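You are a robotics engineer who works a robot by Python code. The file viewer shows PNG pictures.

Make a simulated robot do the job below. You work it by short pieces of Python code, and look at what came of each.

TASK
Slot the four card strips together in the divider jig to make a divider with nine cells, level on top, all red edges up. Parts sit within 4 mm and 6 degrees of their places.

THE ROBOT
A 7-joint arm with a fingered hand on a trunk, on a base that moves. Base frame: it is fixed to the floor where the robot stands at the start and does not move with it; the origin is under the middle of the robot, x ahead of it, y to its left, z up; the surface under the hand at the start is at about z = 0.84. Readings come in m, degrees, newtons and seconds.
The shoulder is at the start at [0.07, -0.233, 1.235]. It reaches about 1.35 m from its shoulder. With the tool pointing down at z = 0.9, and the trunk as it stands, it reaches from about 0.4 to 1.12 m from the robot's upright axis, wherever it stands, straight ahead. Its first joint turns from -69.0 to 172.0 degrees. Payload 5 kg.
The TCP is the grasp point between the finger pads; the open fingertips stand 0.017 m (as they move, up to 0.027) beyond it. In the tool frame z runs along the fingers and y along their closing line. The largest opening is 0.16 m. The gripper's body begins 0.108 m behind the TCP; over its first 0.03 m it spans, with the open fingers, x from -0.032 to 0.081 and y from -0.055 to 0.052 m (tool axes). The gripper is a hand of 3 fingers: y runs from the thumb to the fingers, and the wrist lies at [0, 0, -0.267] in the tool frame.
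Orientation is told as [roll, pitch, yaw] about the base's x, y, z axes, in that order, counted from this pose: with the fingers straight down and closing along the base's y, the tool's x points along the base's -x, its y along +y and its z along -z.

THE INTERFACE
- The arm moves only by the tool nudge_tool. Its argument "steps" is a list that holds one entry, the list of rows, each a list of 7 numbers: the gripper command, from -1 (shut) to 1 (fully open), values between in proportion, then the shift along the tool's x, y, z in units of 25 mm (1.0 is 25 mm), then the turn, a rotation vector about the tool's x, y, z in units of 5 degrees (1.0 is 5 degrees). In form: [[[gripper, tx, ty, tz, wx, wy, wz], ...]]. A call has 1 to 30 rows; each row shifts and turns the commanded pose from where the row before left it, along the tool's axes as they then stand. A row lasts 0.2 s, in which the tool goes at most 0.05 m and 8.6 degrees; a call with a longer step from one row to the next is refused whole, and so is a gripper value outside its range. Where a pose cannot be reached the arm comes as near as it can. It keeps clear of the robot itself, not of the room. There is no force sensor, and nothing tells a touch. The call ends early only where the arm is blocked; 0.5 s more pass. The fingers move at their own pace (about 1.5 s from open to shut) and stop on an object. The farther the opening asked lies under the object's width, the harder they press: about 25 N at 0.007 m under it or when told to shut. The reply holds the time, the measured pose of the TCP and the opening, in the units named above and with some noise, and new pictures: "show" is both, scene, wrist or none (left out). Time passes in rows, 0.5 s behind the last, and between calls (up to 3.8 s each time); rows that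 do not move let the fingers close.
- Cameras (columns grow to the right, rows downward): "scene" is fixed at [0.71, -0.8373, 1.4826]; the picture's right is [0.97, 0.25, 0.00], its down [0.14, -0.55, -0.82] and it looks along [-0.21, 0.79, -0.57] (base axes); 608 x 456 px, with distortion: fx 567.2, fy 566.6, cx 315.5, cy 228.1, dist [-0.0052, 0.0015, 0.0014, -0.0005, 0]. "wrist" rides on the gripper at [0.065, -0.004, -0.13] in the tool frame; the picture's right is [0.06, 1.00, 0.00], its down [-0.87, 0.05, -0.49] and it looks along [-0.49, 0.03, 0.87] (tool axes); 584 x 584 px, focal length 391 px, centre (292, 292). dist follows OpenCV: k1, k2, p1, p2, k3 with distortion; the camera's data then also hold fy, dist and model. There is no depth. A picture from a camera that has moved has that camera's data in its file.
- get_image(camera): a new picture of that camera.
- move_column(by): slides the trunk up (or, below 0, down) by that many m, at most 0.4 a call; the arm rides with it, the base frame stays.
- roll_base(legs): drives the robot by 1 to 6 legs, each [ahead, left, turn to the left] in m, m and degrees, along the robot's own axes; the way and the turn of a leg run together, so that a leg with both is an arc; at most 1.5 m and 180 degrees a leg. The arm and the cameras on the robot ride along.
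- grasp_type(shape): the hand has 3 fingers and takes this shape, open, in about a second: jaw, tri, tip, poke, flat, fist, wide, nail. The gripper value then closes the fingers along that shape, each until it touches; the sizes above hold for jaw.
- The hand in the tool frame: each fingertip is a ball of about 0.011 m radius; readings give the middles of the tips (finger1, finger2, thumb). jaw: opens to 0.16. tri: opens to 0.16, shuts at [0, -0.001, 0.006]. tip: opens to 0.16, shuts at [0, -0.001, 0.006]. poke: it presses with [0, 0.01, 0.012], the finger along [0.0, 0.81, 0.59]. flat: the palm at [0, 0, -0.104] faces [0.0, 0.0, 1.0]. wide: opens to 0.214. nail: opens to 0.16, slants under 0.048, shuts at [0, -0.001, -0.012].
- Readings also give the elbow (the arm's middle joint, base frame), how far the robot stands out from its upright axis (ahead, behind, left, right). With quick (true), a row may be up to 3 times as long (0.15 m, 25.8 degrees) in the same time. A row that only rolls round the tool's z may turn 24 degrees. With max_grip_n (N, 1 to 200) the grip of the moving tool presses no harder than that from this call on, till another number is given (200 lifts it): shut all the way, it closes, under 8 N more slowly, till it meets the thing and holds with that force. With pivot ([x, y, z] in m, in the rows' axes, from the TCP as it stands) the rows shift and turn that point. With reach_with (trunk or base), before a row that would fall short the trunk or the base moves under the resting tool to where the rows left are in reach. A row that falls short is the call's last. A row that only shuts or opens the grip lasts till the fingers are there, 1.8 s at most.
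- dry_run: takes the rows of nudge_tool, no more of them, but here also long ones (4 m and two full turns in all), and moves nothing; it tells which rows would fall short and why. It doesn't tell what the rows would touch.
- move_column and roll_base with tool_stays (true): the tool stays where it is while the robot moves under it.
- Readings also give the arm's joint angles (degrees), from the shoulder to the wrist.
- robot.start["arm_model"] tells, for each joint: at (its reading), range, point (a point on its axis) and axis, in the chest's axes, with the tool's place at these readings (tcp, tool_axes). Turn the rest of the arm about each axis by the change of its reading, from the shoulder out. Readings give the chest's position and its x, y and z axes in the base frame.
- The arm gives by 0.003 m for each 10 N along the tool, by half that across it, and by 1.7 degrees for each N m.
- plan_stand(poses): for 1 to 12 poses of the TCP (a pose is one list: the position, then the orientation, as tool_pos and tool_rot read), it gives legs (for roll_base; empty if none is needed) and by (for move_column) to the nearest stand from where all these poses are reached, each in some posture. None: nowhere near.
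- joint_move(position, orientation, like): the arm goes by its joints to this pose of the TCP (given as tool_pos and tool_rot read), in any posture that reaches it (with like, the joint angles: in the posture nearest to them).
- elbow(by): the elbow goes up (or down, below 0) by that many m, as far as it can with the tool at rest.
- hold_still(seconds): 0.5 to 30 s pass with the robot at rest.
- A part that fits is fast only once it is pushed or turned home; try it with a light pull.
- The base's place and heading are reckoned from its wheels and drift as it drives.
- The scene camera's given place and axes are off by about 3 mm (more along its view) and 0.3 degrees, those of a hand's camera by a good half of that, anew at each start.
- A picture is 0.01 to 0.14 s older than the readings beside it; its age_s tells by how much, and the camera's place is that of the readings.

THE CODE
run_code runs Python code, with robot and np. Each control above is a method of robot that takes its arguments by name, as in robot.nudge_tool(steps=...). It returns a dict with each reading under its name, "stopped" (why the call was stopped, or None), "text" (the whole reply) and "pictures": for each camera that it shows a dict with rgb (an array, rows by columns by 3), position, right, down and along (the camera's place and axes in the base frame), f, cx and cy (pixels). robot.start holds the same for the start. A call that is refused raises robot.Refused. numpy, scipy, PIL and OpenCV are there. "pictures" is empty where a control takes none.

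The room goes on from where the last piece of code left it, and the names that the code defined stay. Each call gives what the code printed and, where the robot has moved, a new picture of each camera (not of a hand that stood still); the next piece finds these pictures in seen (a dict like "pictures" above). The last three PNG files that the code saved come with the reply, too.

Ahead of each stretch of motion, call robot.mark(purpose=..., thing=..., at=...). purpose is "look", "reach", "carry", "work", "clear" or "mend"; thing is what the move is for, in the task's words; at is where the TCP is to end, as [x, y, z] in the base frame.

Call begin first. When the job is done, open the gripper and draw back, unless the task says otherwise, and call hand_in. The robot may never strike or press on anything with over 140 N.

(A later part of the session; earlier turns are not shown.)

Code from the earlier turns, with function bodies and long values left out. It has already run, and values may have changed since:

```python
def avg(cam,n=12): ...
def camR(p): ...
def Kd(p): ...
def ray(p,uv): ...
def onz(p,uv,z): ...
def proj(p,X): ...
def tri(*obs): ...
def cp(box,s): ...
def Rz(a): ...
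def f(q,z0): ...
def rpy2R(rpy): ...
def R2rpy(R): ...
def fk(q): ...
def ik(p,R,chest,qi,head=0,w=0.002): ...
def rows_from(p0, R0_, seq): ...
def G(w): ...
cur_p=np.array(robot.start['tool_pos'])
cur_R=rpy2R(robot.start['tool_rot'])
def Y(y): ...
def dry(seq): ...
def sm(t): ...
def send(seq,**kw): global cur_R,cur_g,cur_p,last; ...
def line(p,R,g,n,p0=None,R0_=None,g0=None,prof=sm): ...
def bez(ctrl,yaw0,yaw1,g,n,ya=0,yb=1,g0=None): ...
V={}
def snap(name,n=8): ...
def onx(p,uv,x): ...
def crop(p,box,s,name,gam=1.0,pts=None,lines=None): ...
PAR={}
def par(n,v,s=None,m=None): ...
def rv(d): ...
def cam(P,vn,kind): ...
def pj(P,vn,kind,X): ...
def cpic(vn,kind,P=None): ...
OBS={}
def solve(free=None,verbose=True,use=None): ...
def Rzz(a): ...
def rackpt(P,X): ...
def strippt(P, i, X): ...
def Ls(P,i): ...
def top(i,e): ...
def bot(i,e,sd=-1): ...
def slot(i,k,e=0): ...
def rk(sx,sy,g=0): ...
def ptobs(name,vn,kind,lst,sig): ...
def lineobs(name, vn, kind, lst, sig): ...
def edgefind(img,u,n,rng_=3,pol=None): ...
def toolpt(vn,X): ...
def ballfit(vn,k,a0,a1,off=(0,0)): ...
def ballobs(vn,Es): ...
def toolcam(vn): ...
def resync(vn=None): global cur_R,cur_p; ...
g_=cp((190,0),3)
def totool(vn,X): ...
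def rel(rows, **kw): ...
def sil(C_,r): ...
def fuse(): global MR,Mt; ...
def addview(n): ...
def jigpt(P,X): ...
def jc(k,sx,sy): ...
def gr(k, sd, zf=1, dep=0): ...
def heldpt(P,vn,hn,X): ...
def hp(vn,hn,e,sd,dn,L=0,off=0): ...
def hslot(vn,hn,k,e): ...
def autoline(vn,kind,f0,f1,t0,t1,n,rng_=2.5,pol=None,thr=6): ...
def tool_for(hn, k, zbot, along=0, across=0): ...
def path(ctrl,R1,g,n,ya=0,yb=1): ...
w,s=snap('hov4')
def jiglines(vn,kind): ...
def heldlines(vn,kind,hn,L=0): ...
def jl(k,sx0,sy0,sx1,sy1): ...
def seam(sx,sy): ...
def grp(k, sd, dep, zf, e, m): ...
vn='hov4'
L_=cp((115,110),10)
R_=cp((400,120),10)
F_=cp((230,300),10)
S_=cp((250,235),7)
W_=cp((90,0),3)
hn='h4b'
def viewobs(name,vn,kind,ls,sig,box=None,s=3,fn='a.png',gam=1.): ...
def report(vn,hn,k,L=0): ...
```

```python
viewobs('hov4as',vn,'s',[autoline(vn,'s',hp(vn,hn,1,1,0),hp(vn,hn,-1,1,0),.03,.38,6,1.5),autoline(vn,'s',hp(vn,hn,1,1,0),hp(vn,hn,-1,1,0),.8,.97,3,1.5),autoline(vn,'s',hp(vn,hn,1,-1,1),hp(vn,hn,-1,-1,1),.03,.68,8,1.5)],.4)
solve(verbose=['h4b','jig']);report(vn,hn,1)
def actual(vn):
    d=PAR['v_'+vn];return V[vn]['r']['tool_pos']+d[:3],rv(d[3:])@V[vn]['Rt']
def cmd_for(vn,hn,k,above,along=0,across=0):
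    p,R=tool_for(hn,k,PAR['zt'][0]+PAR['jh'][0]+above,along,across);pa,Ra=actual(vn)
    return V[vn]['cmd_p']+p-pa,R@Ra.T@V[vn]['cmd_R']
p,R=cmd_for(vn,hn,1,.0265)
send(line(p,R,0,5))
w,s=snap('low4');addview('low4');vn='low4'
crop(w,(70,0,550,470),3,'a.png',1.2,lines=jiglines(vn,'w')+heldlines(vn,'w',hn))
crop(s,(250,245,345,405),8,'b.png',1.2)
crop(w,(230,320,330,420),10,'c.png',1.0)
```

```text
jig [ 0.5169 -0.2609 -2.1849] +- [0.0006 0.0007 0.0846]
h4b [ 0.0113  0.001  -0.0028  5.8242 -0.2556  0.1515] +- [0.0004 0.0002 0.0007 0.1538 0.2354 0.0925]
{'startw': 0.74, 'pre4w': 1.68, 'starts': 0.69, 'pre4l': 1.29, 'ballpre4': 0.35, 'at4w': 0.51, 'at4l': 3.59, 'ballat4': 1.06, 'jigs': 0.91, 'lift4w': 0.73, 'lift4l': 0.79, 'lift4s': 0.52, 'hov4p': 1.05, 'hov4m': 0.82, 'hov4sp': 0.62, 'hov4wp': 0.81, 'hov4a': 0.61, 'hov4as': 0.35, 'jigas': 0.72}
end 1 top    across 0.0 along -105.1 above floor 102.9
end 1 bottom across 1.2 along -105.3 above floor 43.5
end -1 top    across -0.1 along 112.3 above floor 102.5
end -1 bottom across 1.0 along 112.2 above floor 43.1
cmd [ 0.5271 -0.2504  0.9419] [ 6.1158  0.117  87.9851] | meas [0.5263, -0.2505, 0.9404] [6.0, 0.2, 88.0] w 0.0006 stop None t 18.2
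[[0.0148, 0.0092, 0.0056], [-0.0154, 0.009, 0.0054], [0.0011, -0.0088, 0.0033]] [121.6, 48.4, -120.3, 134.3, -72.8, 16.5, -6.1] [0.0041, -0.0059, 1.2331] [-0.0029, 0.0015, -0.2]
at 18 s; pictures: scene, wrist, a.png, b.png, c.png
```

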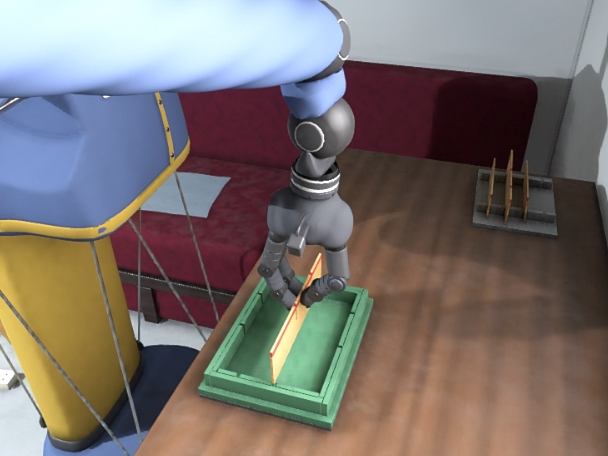

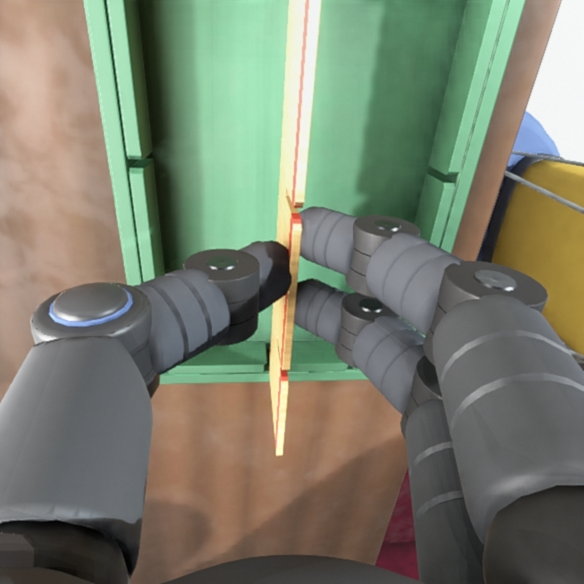

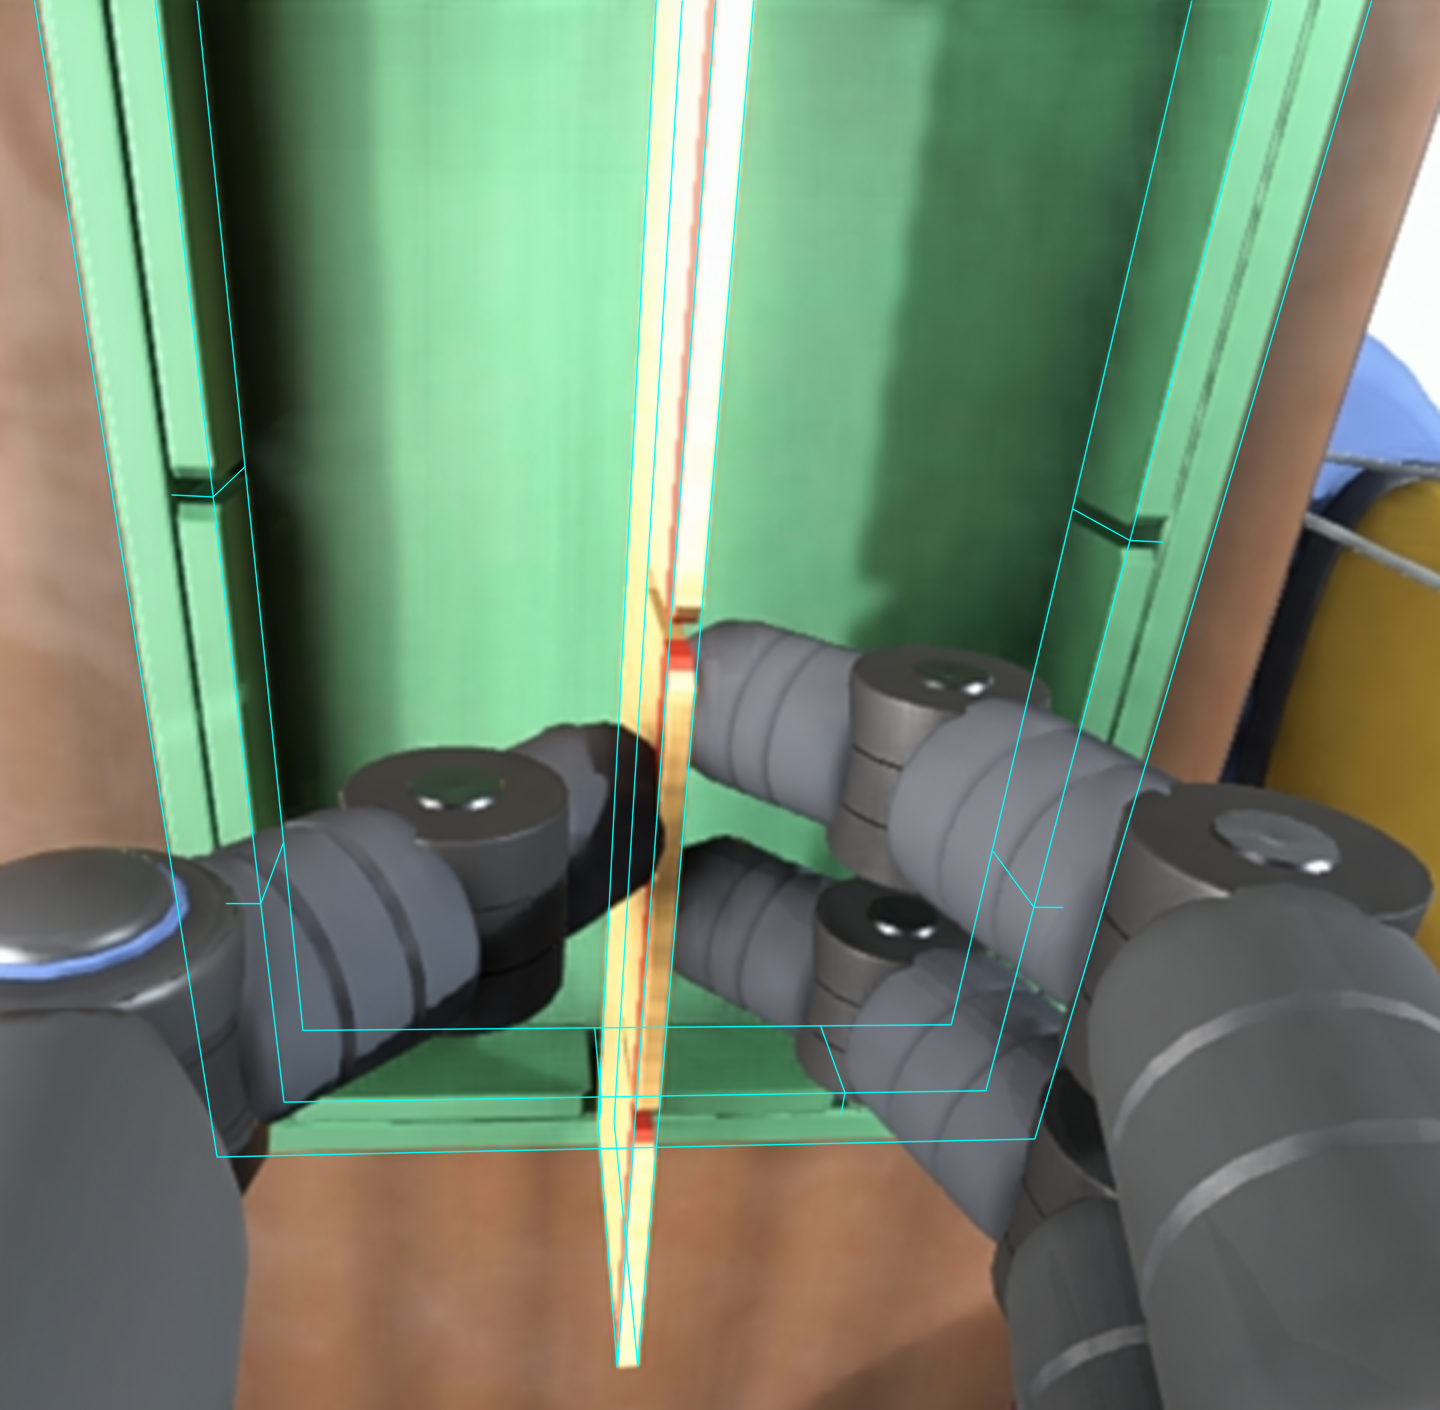

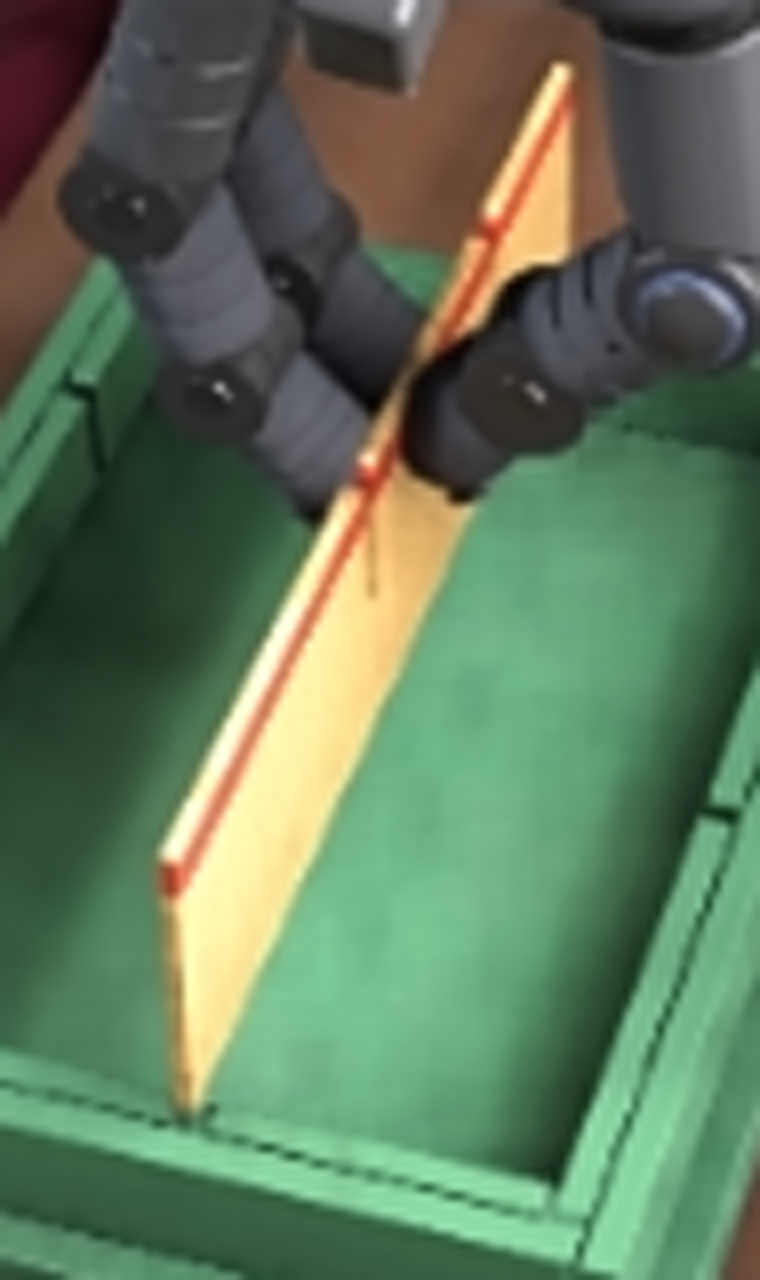

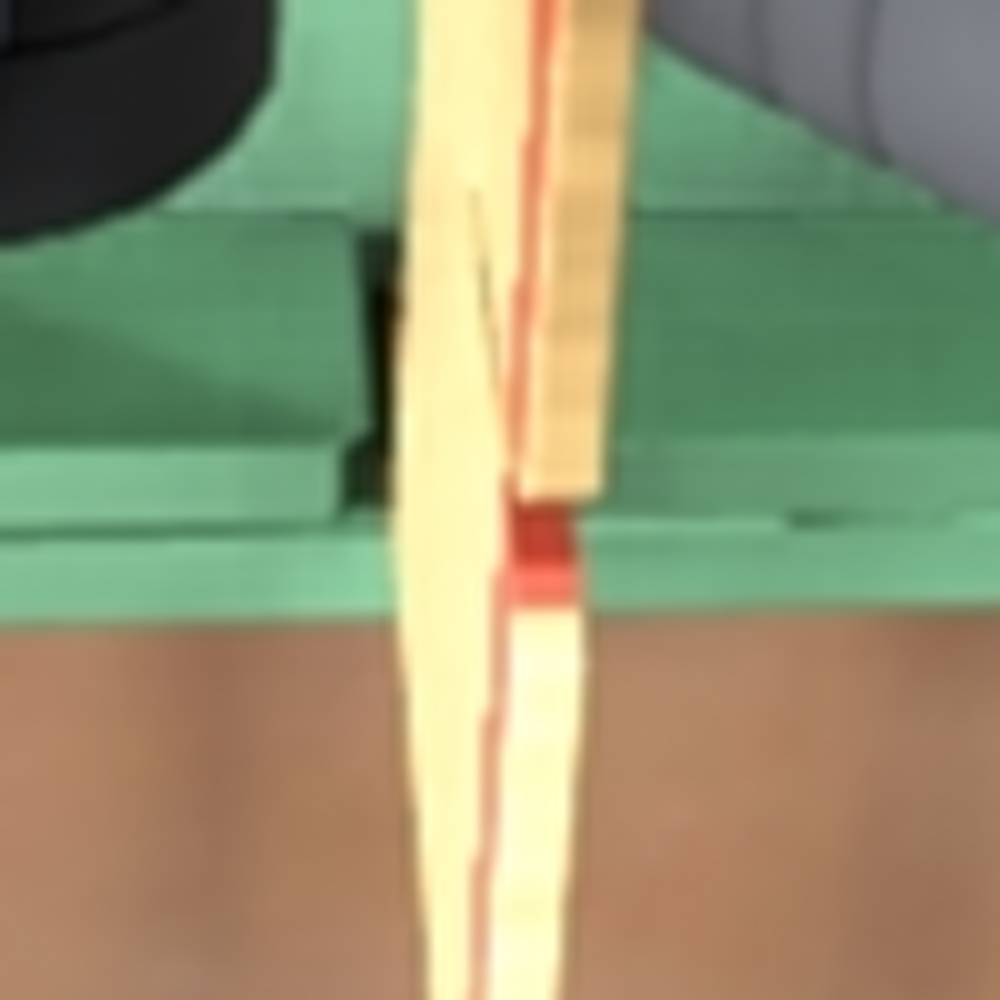

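```python
W_=cp((70,0),3);S_=cp((250,245),8);F_=cp((230,320),10)
ptobs('low4p',vn,'w',[(grp(2,1,0,1,-1,1),W_(208,467)),(grp(2,1,0,1,1,1),W_(213,514)),(grp(2,-1,0,1,-1,1),W_(1134,517)),(grp(2,-1,0,1,1,1),W_(1122,563)),(grp(1,1,0,1,1,1),F_(341,444)),(grp(1,1,0,0,1,0),F_(352,212))],.5)
ptobs('low4sp',vn,'s',[(hp(vn,hn,1,0,0),S_(170,861)),(hp(vn,hn,1,0,1),S_(188,1114)),(hp(vn,hn,-1,0,0),S_(563,63)),(hslot(vn,hn,0,0),S_(364,479)),(hslot(vn,hn,1,0),S_(486,229))],.4)
def longjig(vn): return [autoline(vn,'w',*jl('t',1,-1,1,1),.2,.62,8),autoline(vn,'w',*jl('t',-1,-1,-1,1),.2,.6,8),autoline(vn,'w',*jl('t',-1,1,1,1),.25,.45,3),autoline(vn,'w',*jl('t',-1,1,1,1),.62,.85,3),autoline(vn,'w',*jl('i',1,-1,1,1),.15,.38,5),autoline(vn,'w',*jl('i',-1,-1,-1,1),.15,.38,5),autoline(vn,'w',*jl('i',-1,1,1,1),.62,.85,3,2)]
def longscene(vn,hn): return [autoline(vn,'s',hp(vn,hn,1,1,0),hp(vn,hn,-1,1,0),.03,.38,6,1.5),autoline(vn,'s',hp(vn,hn,1,1,0),hp(vn,hn,-1,1,0),.8,.97,3,1.5),autoline(vn,'s',hp(vn,hn,1,-1,1),hp(vn,hn,-1,-1,1),.05,.65,8,1.5)]
viewobs('low4a',vn,'w',longjig(vn),.5,(70,0,550,470),2,'a.png')
viewobs('low4as',vn,'s',longscene(vn,hn),.4,(250,245,345,405),6,'b.png')
solve(verbose=['wc','zt','dim','jig','jh','jo','ji','js','jm','jg','h4b','v_low4']);report(vn,hn,1)
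```

```text
wc [-0.0005 -0.0019  0.     -0.1399  0.337  -0.2322] +- [0.0003 0.0003 0.0008 0.0815 0.0764 0.0772]
zt [0.8416] +- [0.001]
dim [0.2176 0.1572 0.0596 0.0034] +- [0.0005 0.0005 0.0004 0.0001]
jig [ 0.5169 -0.2613 -2.2142] +- [0.0004 0.0006 0.076 ]
jh [0.0168 0.0405] +- [0.0008 0.0008]
jo [0.0875 0.1175] +- [0.0003 0.0003]
ji [0.0733 0.1034] +- [0.0002 0.0003]
jg [-0.042   0.0098 -0.0141  0.0571] +- [0.0006 0.0002 0.0003 0.0008]
js [0.0799 0.11  ] +- [0.0003 0.0004]
jm [0.002  0.0038] +- [0.0001 0.0001]
h4b [ 0.0111  0.001  -0.0027  5.7942 -0.1863  0.1068] +- [0.0004 0.0002 0.0007 0.1453 0.2109 0.0837]
v_low4 [ 0.0001  0.0002  0.0006 -0.0482  0.0713  0.0791] +- [0.0004 0.0004 0.0003 0.0643 0.0661 0.059 ]
{'startw': 0.76, 'pre4w': 1.7, 'starts': 0.72, 'pre4l': 1.28, 'ballpre4': 0.35, 'at4w': 0.49, 'at4l': 3.55, 'ballat4': 1.06, 'jigs': 0.92, 'lift4w': 0.72, 'lift4l': 0.79, 'lift4s': 0.49, 'hov4p': 1.19, 'hov4m': 0.87, 'hov4sp': 0.55, 'hov4wp': 0.82, 'hov4a': 0.6, 'hov4as': 0.4, 'jigas': 0.72, 'low4p': 1.54, 'low4sp': 1.03, 'low4a': 0.43, 'low4as': 0.34}
end 1 top    across -0.1 along -108.5 above floor 85.5
end 1 bottom across -0.4 along -108.5 above floor 25.9
end -1 top    across -1.0 along 109.0 above floor 85.6
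end -1 bottom across -1.3 along 109.0 above floor 26.0
at 18 s; pictures: a.png, b.png
```

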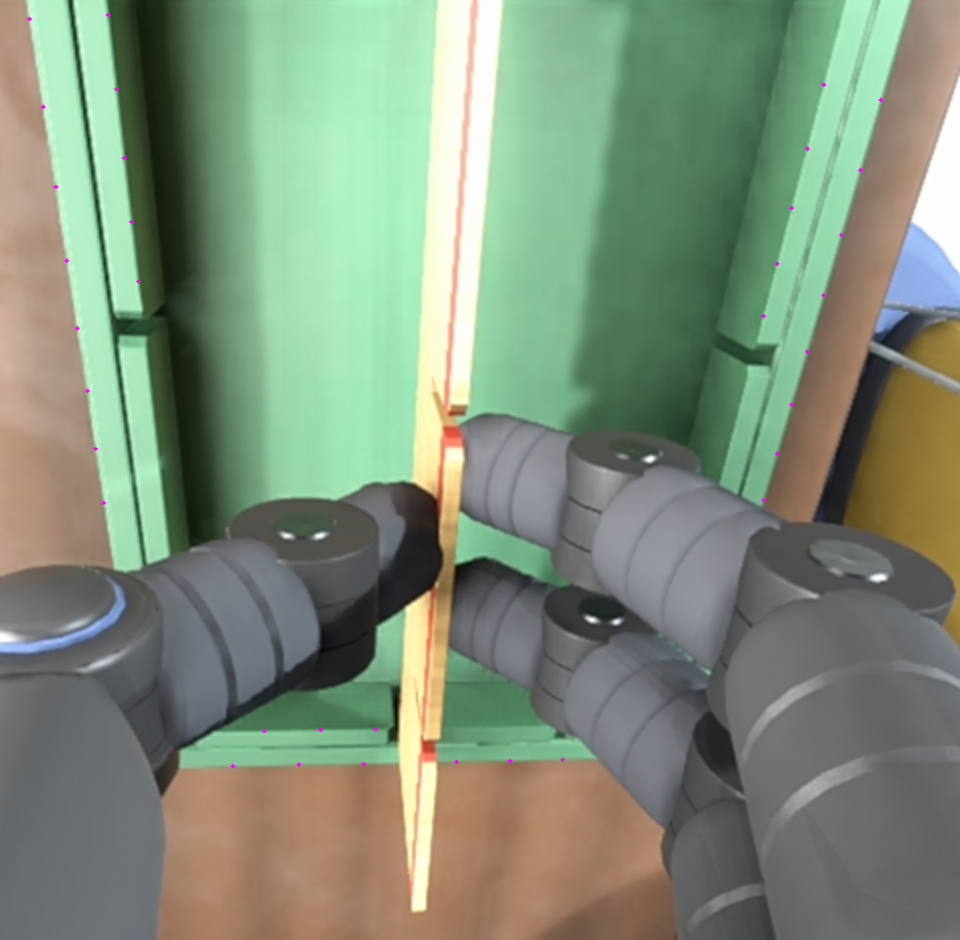

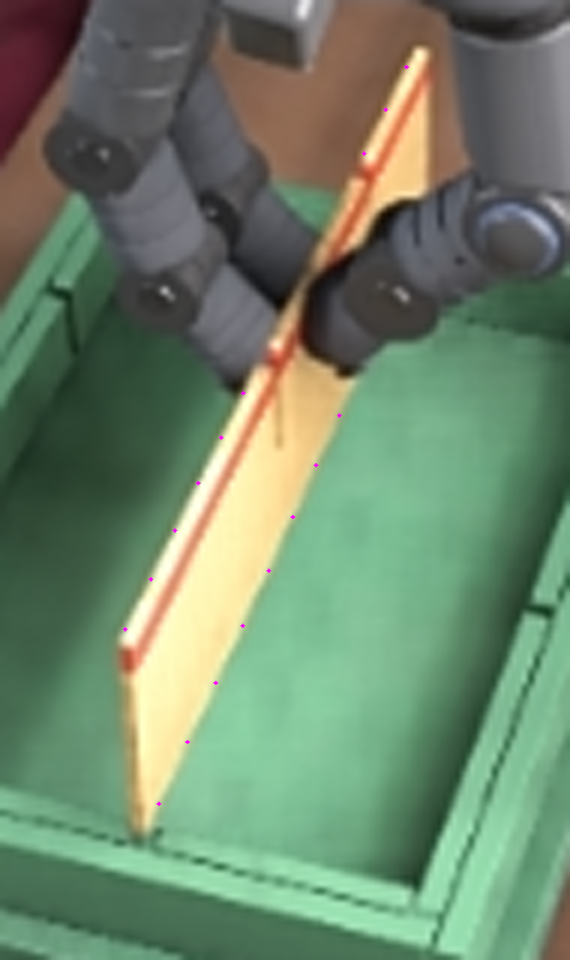

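```python
p,R=cmd_for(vn,hn,1,.025);p2,R2=cmd_for(vn,hn,1,.014)
send([(p,R,0)]+line(p2,R2,0,5,p,R))
w,s=snap('in4');addview('in4');vn='in4'
crop(w,(50,0,560,470),2,'a.png',1.2,lines=jiglines(vn,'w')+heldlines(vn,'w',hn))
crop(s,(250,245,345,405),7,'b.png',1.2)
crop(w,(230,320,330,470),7,'c.png',1.0)
```

```text
cmd [ 0.5277 -0.2507  0.9299] [ 5.8242  0.1347 87.7574] | meas [0.5279, -0.2497, 0.9304] [6.0, 0.2, 88.0] w 0.0006 stop None t 19.6
[[0.0148, 0.0092, 0.0056], [-0.0154, 0.009, 0.0054], [0.0011, -0.0088, 0.0033]] [121.0, 48.1, -121.2, 134.2, -72.0, 15.3, -6.2] [0.0043, -0.0059, 1.2327] [-0.0029, 0.0015, -0.2]
at 20 s; pictures: scene, wrist, a.png, b.png, c.png
```

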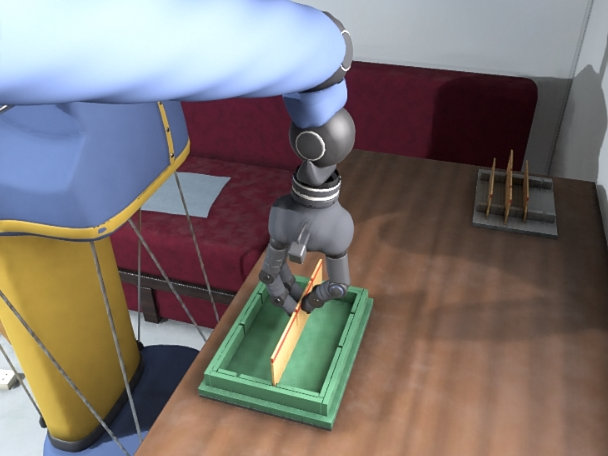

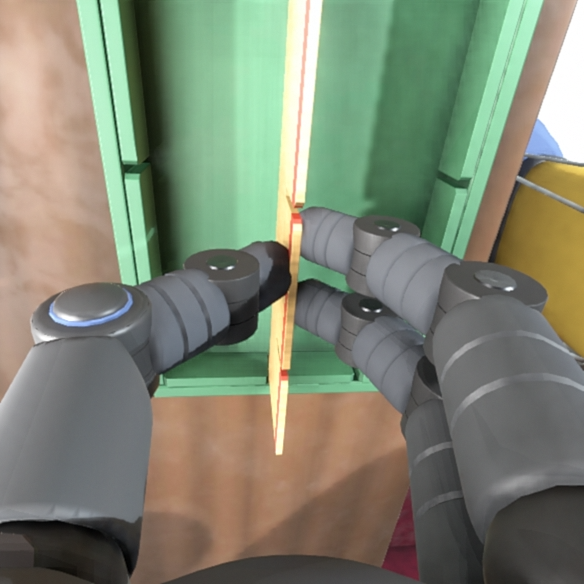

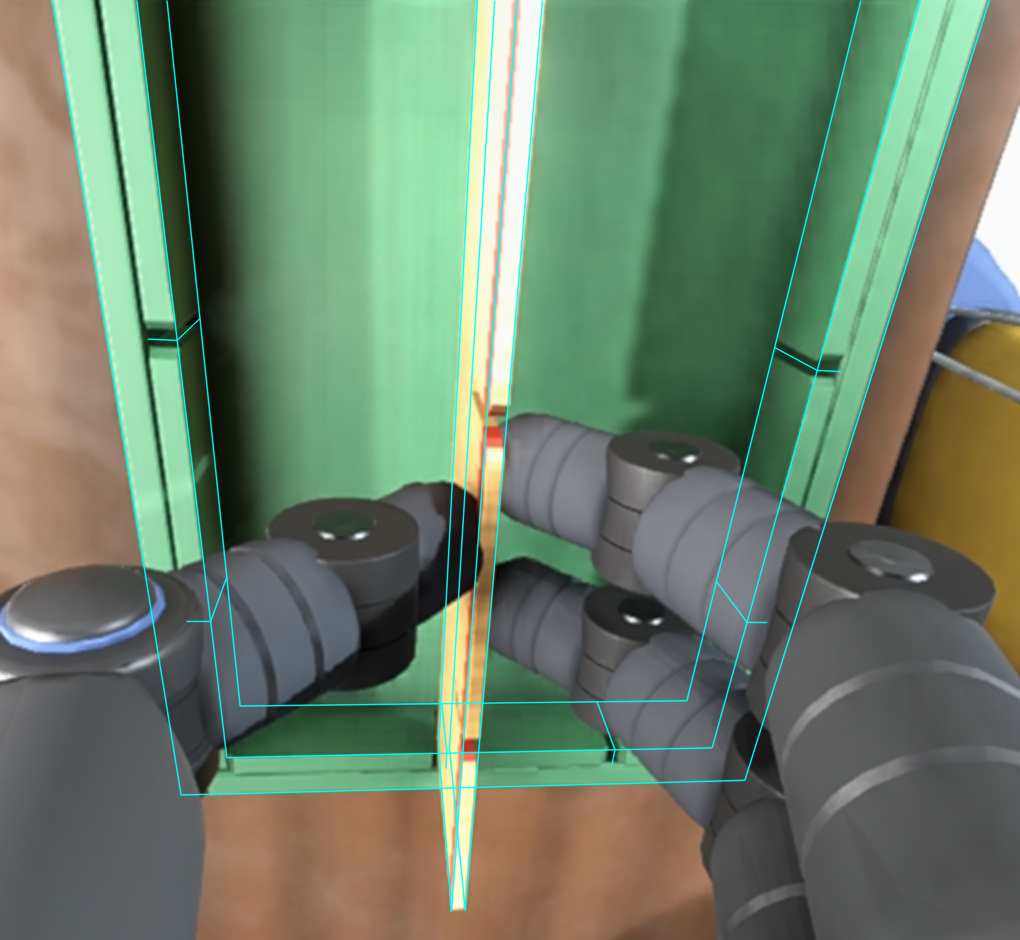

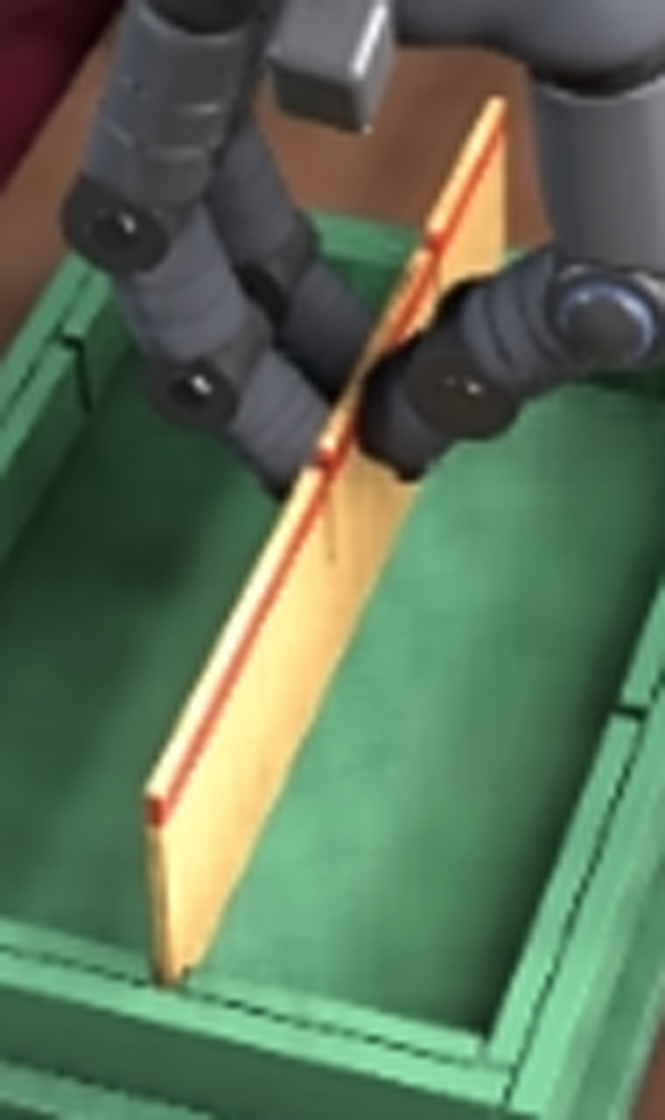

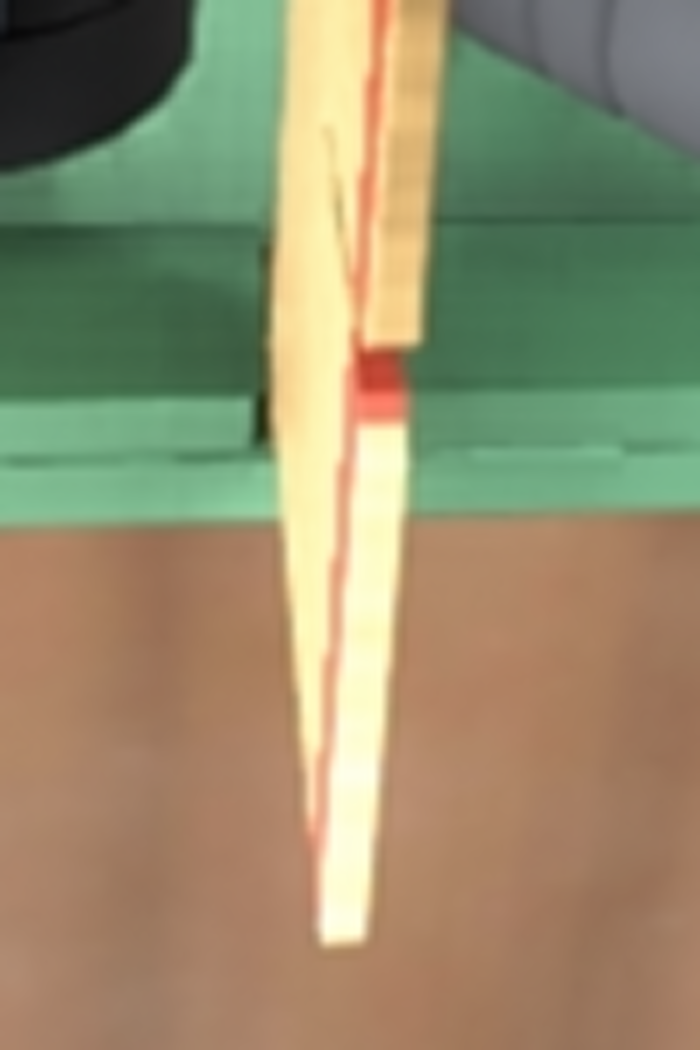

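```python
viewobs('in4a',vn,'w',longjig(vn),.5);viewobs('in4as',vn,'s',longscene(vn,hn),.4)
solve(free=['v_in4'],verbose=False,use=['in4a','in4as']);report(vn,hn,1)
p,R=cmd_for(vn,hn,1,-.001)
send(line(p,R,0,5))
w,s=snap('seat4');addview('seat4');vn='seat4'
viewobs('seat4a',vn,'w',longjig(vn),.5)
solve(free=['v_seat4'],verbose=False,use=['seat4a']);report(vn,hn,1)
crop(w,(30,0,584,470),2,'a.png',1.2,lines=jiglines(vn,'w')+heldlines(vn,'w',hn))
crop(s,(250,245,345,405),7,'b.png',1.2,lines=heldlines(vn,'s',hn))
```

```text
end 1 top    across 0.6 along -108.8 above floor 74.8
end 1 bottom across 0.3 along -108.8 above floor 15.3
end -1 top    across 0.3 along 108.8 above floor 74.7
end -1 bottom across -0.0 along 108.8 above floor 15.1
cmd [ 0.5273 -0.2506  0.9137] [ 5.5425  0.1009 87.6621] | meas [0.5271, -0.2504, 0.9141] [5.7, 0.1, 88.1] w 0.0007 stop None t 20.8
[[0.0148, 0.0092, 0.0056], [-0.0154, 0.009, 0.0054], [0.0011, -0.0088, 0.0033]] [119.5, 48.3, -121.5, 134.3, -71.4, 13.2, -6.2] [0.004, -0.0059, 1.2329] [-0.0029, 0.0015, -0.2]
end 1 top    across 0.2 along -108.7 above floor 59.8
end 1 bottom across 0.3 along -108.6 above floor 0.2
end -1 top    across -0.3 along 108.8 above floor 60.2
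end -1 bottom across -0.2 along 109.0 above floor 0.6
at 21 s; pictures: scene, wrist, a.png, b.png
```

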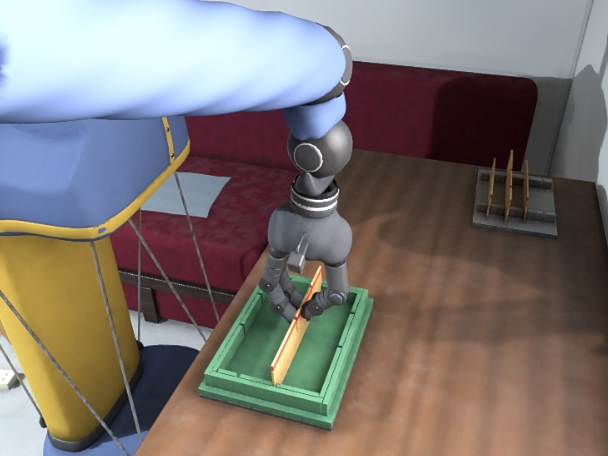

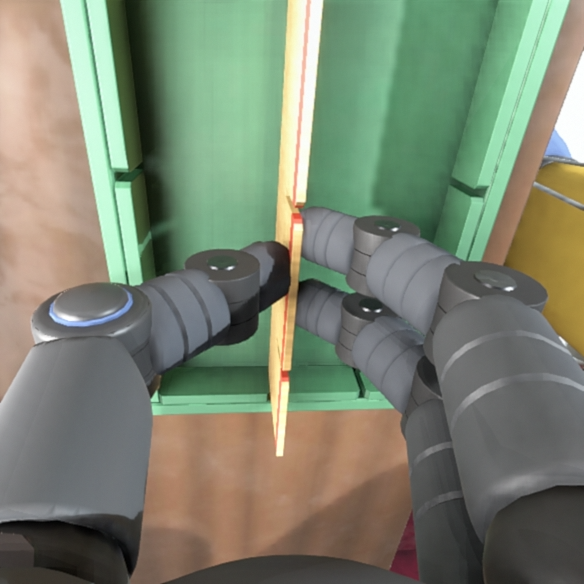

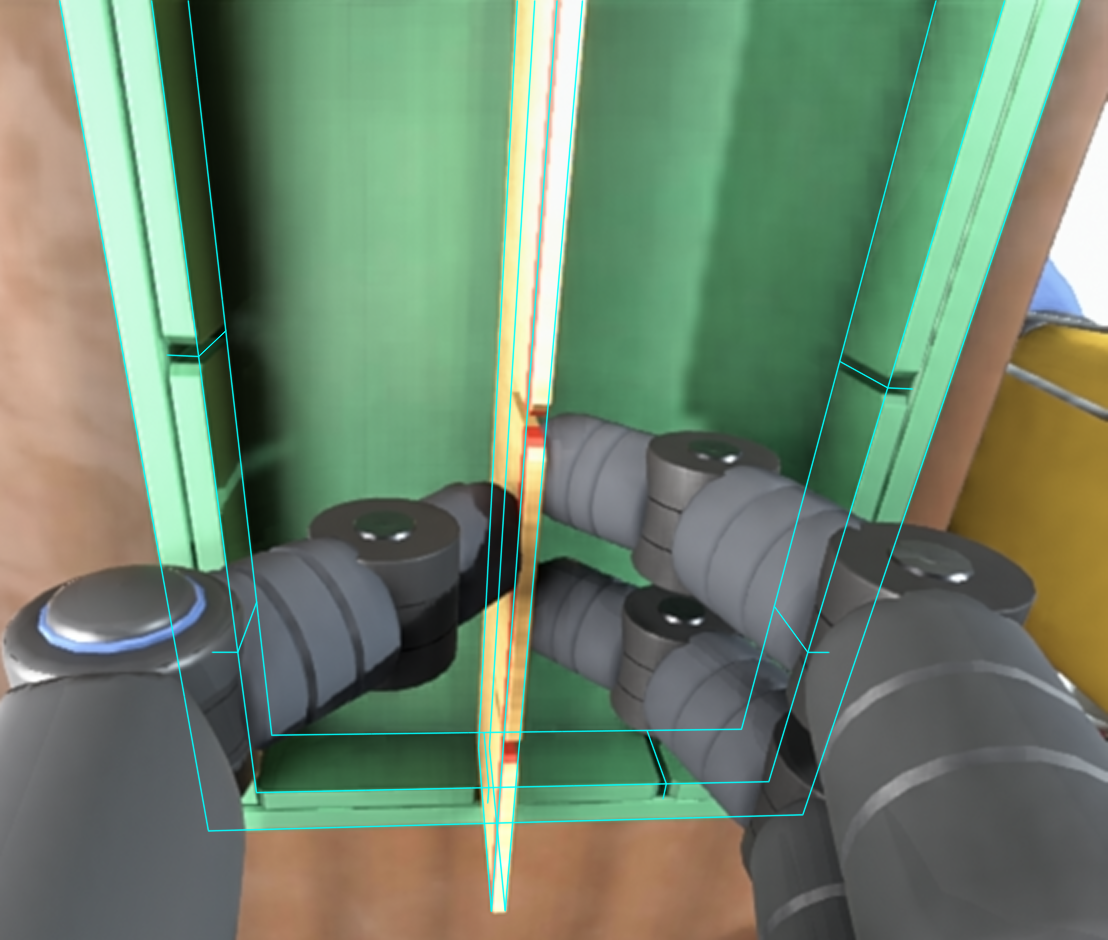

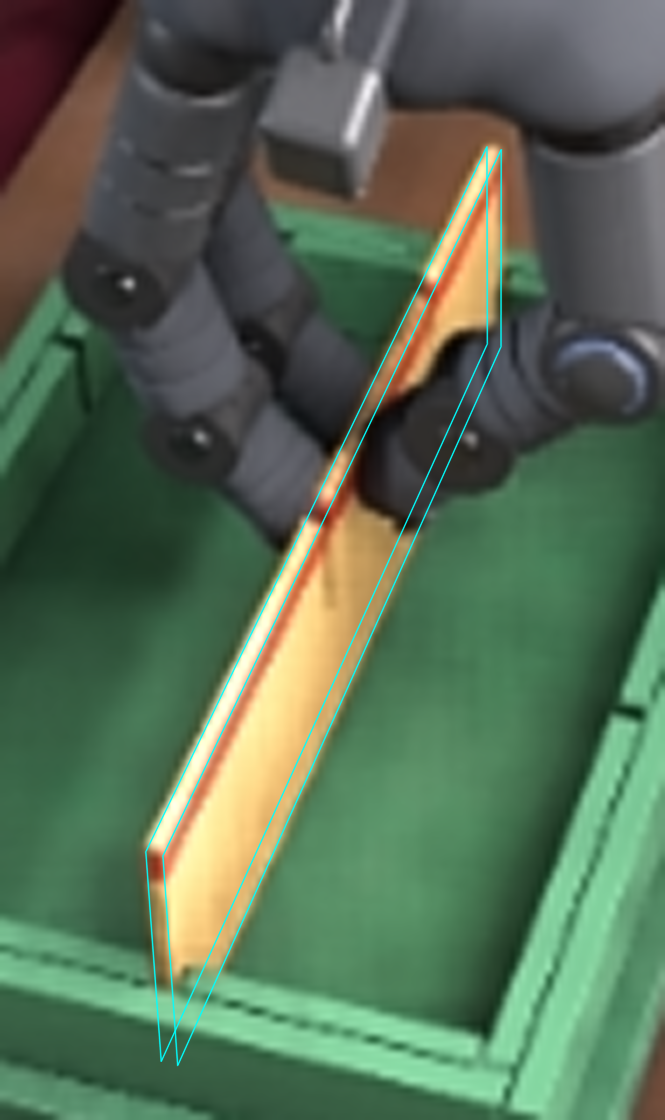

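```python
robot.mark(purpose='clear',thing='first long card strip',at=list(cur_p+[0,0,.04]))
send([(cur_p.copy(),cur_R,.016)]+line(cur_p+[0,0,.04],cur_R,.016,4,g0=.016,prof=lambda t:t**1.5))
g2=strippt(PAR,2,[0,-.011,PAR['dim'][2]])[0];yaw2=PAR['rack'][2]+PAR['s2'][2]-90;print(g2,yaw2)
robot.mark(purpose='reach',thing='second long card strip',at=[g2[0],g2[1],.906])
seq=path([cur_p+[0,0,.08],[g2[0]-.02,g2[1]-.04,1.06],[g2[0],g2[1],.942]],[0,0,yaw2],.016,30,0.02,.95)
seq=[(a,b_,.016 if i<20 else .009) for i,(a,b_,g) in enumerate(seq)]
t=robot.dry_run(steps=[rows_from(cur_p,cur_R,[(a,b_,G(g)) for a,b_,g in seq])])['text'];print(t)
if t.startswith('every'):
    send(seq)
    w,s=snap('pre2');addview('pre2');vn='pre2'
    def racklines(vn,ids): 
        out=[]
        for i in ids:
            for sd in(-1,1):
                U=pj(PAR,vn,'w',np.vstack([strippt(PAR,i,[sd*.0017,e*Ls(PAR,i)/2,PAR['dim'][2]]) for e in np.linspace(-1,1,9)]));out+=[U[j:j+2] for j in range(8)]
        return out
    crop(w,(100,0,500,470),3,'a.png',.7,lines=racklines(vn,(1,2,3)));crop(s,(190,240,390,440),5,'b.png')
```

```text
cmd [ 0.5273 -0.2506  0.9537] [ 5.5425  0.1009 87.6621] | meas [0.5279, -0.2517, 0.9542] [5.7, 0.0, 88.1] w 0.0154 stop None t 23.1
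[[0.0147, 0.0185, 0.0072], [-0.0148, 0.0176, 0.0063], [-0.0008, -0.0197, 0.005]] [123.0, 48.7, -120.2, 134.6, -72.8, 17.5, -6.1] [0.0044, -0.0052, 1.2341] [-0.0029, 0.0015, -0.2]
[0.8304 0.2486 0.9084] -91.28218604597511
every row is in reach
fingertips at the last pose, as now bent (base frame): [[0.849, 0.264, 0.934], [0.848, 0.234, 0.936], [0.81, 0.25, 0.936]]
cmd [0.8304 0.2486 0.942 ] [  0.       0.     -91.2822] | meas [0.8304, 0.2494, 0.9413] [-0.2, 0.1, -91.2] w 0.0082 stop None t 30.3
[[0.0153, 0.0161, 0.006], [-0.0152, 0.0155, 0.0067], [0.0011, -0.0165, 0.0051]] [106.2, -8.5, -110.2, 65.4, -75.8, 23.8, 165.3] [0.006, -0.0018, 1.2359] [-0.0029, 0.0015, -0.2]
at 30 s; pictures: scene, wrist, a.png, b.png
```

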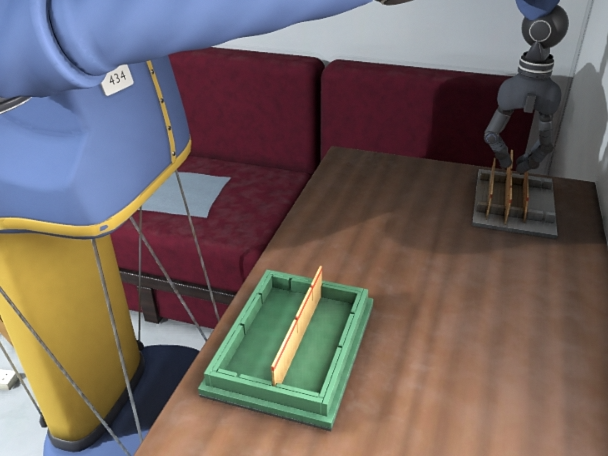

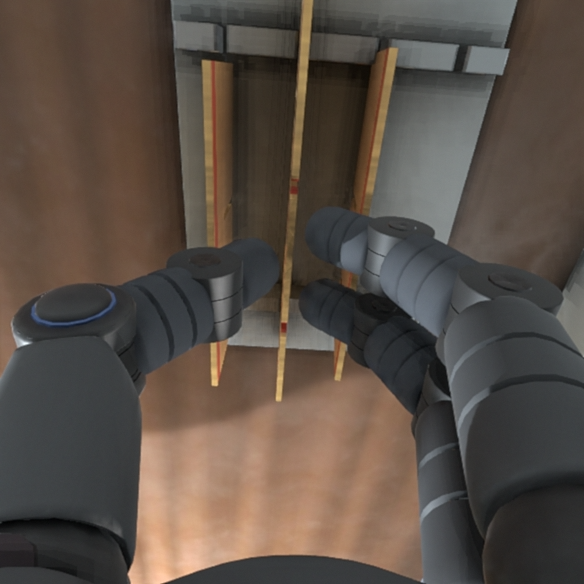

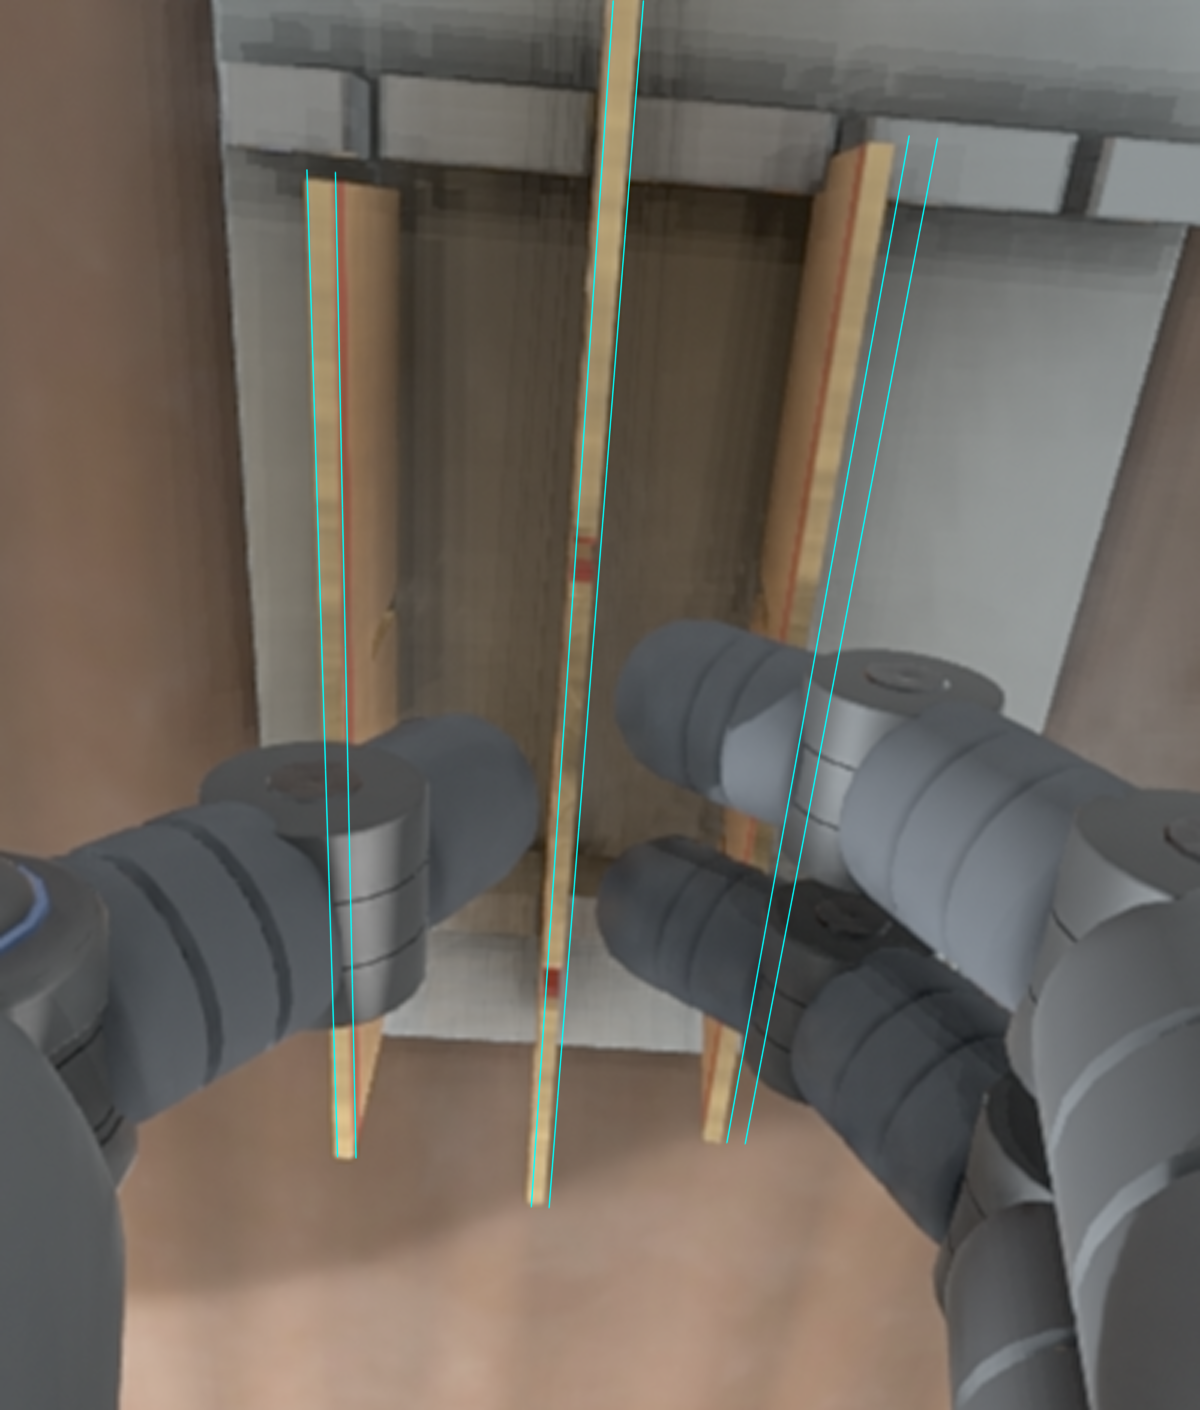

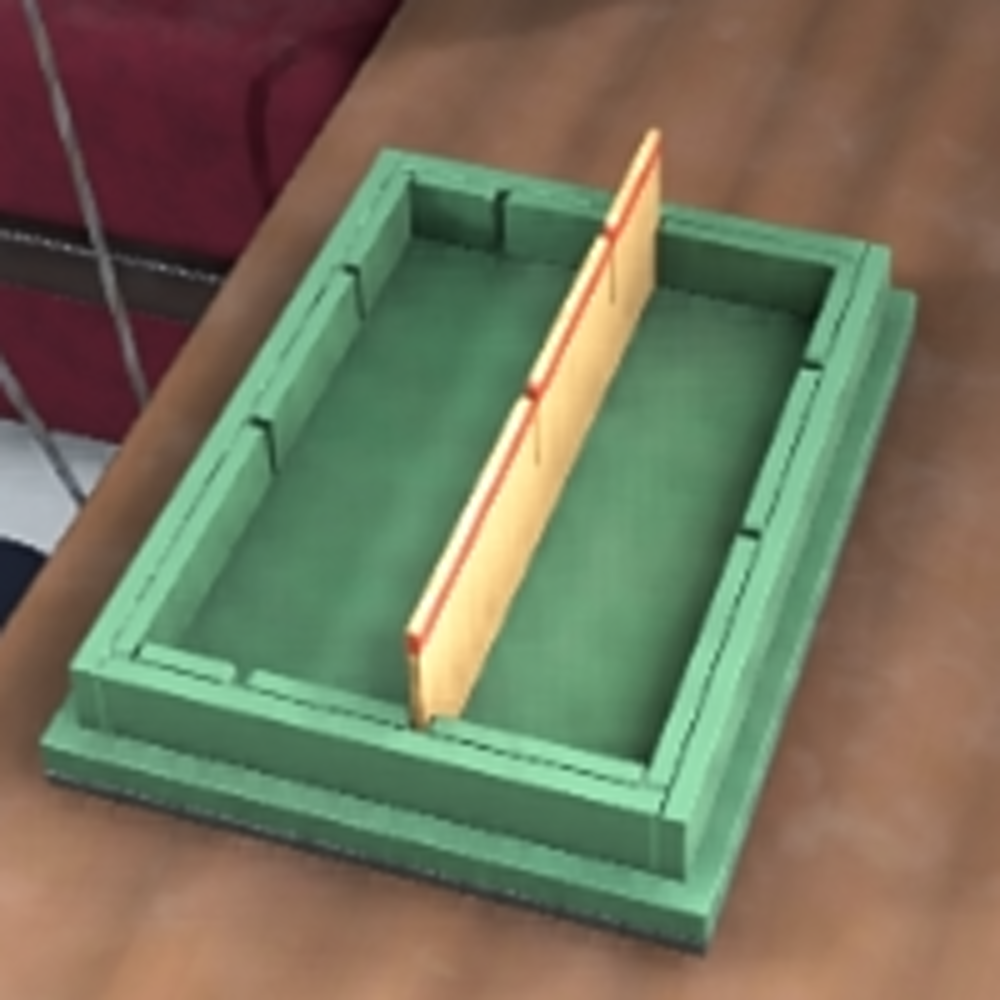

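```python
W_=cp((100,0),3)
par('s5',PAR['s3']+[0,0,0,-4],[.001,.001,1,4])
ptobs('pre2w',vn,'w',[(top(1,1),W_(323,181)),(top(1,-1),W_(344,1159)),(top(2,-1),W_(535,1205)),(top(5,1),W_(879,144)),(top(5,-1),W_(712,1142)),(slot(2,0,1),W_(587,536)),(slot(2,0,-1),W_(583,582)),(slot(2,1,1),W_(552,968)),(slot(2,1,-1),W_(550,997)),(bot(1,1,1),W_(399,191))],.6)
lineobs('pre2l',vn,'w',[(top(2,-1),top(2,1),[W_(623,10),W_(603,300)]),(rk(-1,-1),rk(1,-1),[W_(420,1037),W_(680,1051)]),(rk(-1,-1),rk(-1,1),[W_(213,10),W_(256,700)]),(rk(1,-1),rk(1,1),[W_(1183,240),W_(1045,720)])],.6)
OBS.pop('at4l');lineobs('at4l','at4','w',[(top(4,-1),top(4,1),[g_(352,10),g_(332,300)]),(top(3,-1),top(3,1),[g_(724,10),g_(620,540)])],.7)
ballobs(vn,[ballfit(vn,0,130,270,(3,1)),None,ballfit(vn,2,-90,40,(3,1))])
solve(verbose=['wc','zt','dim','rack','s1','s2','s5','v_pre2'])
for i in(1,2,5):print(i,totool(vn,top(i,-1)(PAR)),totool(vn,top(i,1)(PAR)))
print(actual(vn)[0],V[vn]['cmd_p'])
```

```text
wc [-0.0007 -0.0019 -0.0001 -0.0925  0.3593 -0.1869] +- [0.0003 0.0003 0.0007 0.0697 0.0637 0.0691]
zt [0.8412] +- [0.0009]
rack [ 0.8485  0.258  -1.3911] +- [0.0003 0.0004 0.1136]
dim [0.2176 0.157  0.0597 0.0034] +- [0.0005 0.0004 0.0003 0.0001]
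s1 [-0.0536 -0.0194 -0.4823 -0.0018] +- [0.0003 0.0003 0.1357 0.2976]
s2 [-0.0178  0.0013  0.0423 -0.207 ] +- [0.0005 0.0003 0.1195 0.483 ]
v_pre2 [ 0.0004  0.0001  0.0005  0.0032 -0.0547  0.0691] +- [0.0004 0.0004 0.0004 0.0736 0.0747 0.0667]
s5 [ 0.0175 -0.011   0.0383 -3.792 ] +- [0.001  0.0003 0.1779 0.9535]
{'startw': 0.84, 'pre4w': 1.87, 'starts': 0.77, 'pre4l': 1.23, 'ballpre4': 0.37, 'at4w': 0.45, 'ballat4': 1.06, 'jigs': 0.94, 'lift4w': 0.66, 'lift4l': 0.78, 'lift4s': 0.48, 'hov4p': 1.28, 'hov4m': 0.92, 'hov4sp': 0.58, 'hov4wp': 0.87, 'hov4a': 0.6, 'hov4as': 0.37, 'jigas': 0.73, 'low4p': 1.44, 'low4sp': 1.02, 'low4a': 0.42, 'low4as': 0.27, 'in4a': 0.33, 'in4as': 1.03, 'seat4a': 0.85, 'pre2w': 0.68, 'pre2l': 0.5, 'at4l': 0.25, 'ballpre2': 3.42}
1 [[-0.0887 -0.0367  0.0339]] [[ 0.0683 -0.0346  0.0344]]
2 [[-0.0984 -0.0004  0.0338]] [[0.1192 0.0005 0.0344]]
5 [[-0.0806  0.0312  0.0339]] [[0.0765 0.0319 0.0343]]
[0.8303 0.2492 0.942 ] [0.8304 0.2486 0.942 ]
at 30 s; pictures: none, as the robot has not moved
```

```python
rel([(.009,0,0,4,0,0,-.2),(.009,0,0,8),(.009,0,0,8),(.0045,0,0,6),(.0045,0,0,4),(.0045,0,0,3),(.0045,0,0,2),(.0045,0,0,1),(.0045,0,0,0),(0,0,0,0),(0,0,0,0)],max_grip_n=8)
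w,s=snap('grip2');addview('grip2')
crop(w,(150,0,480,480),3,'a.png',.7);crop(s,(465,120,565,230),10,'b.png',.6)
```

```text
cmd [0.8304 0.2486 0.906 ] [  0.       0.     -91.0822] | meas [0.8305, 0.25, 0.9083] [0.4, 0.1, -91.2] w 0.0015 stop None t 33.0
[[0.0152, 0.0104, 0.0056], [-0.0146, 0.0099, 0.006], [-0.0001, -0.0104, 0.0039]] [104.6, -8.6, -111.7, 66.1, -73.6, 22.2, 166.5] [0.0045, -0.0014, 1.2349] [-0.0029, 0.0015, -0.2]
at 33 s; pictures: scene, wrist, a.png, b.png
```

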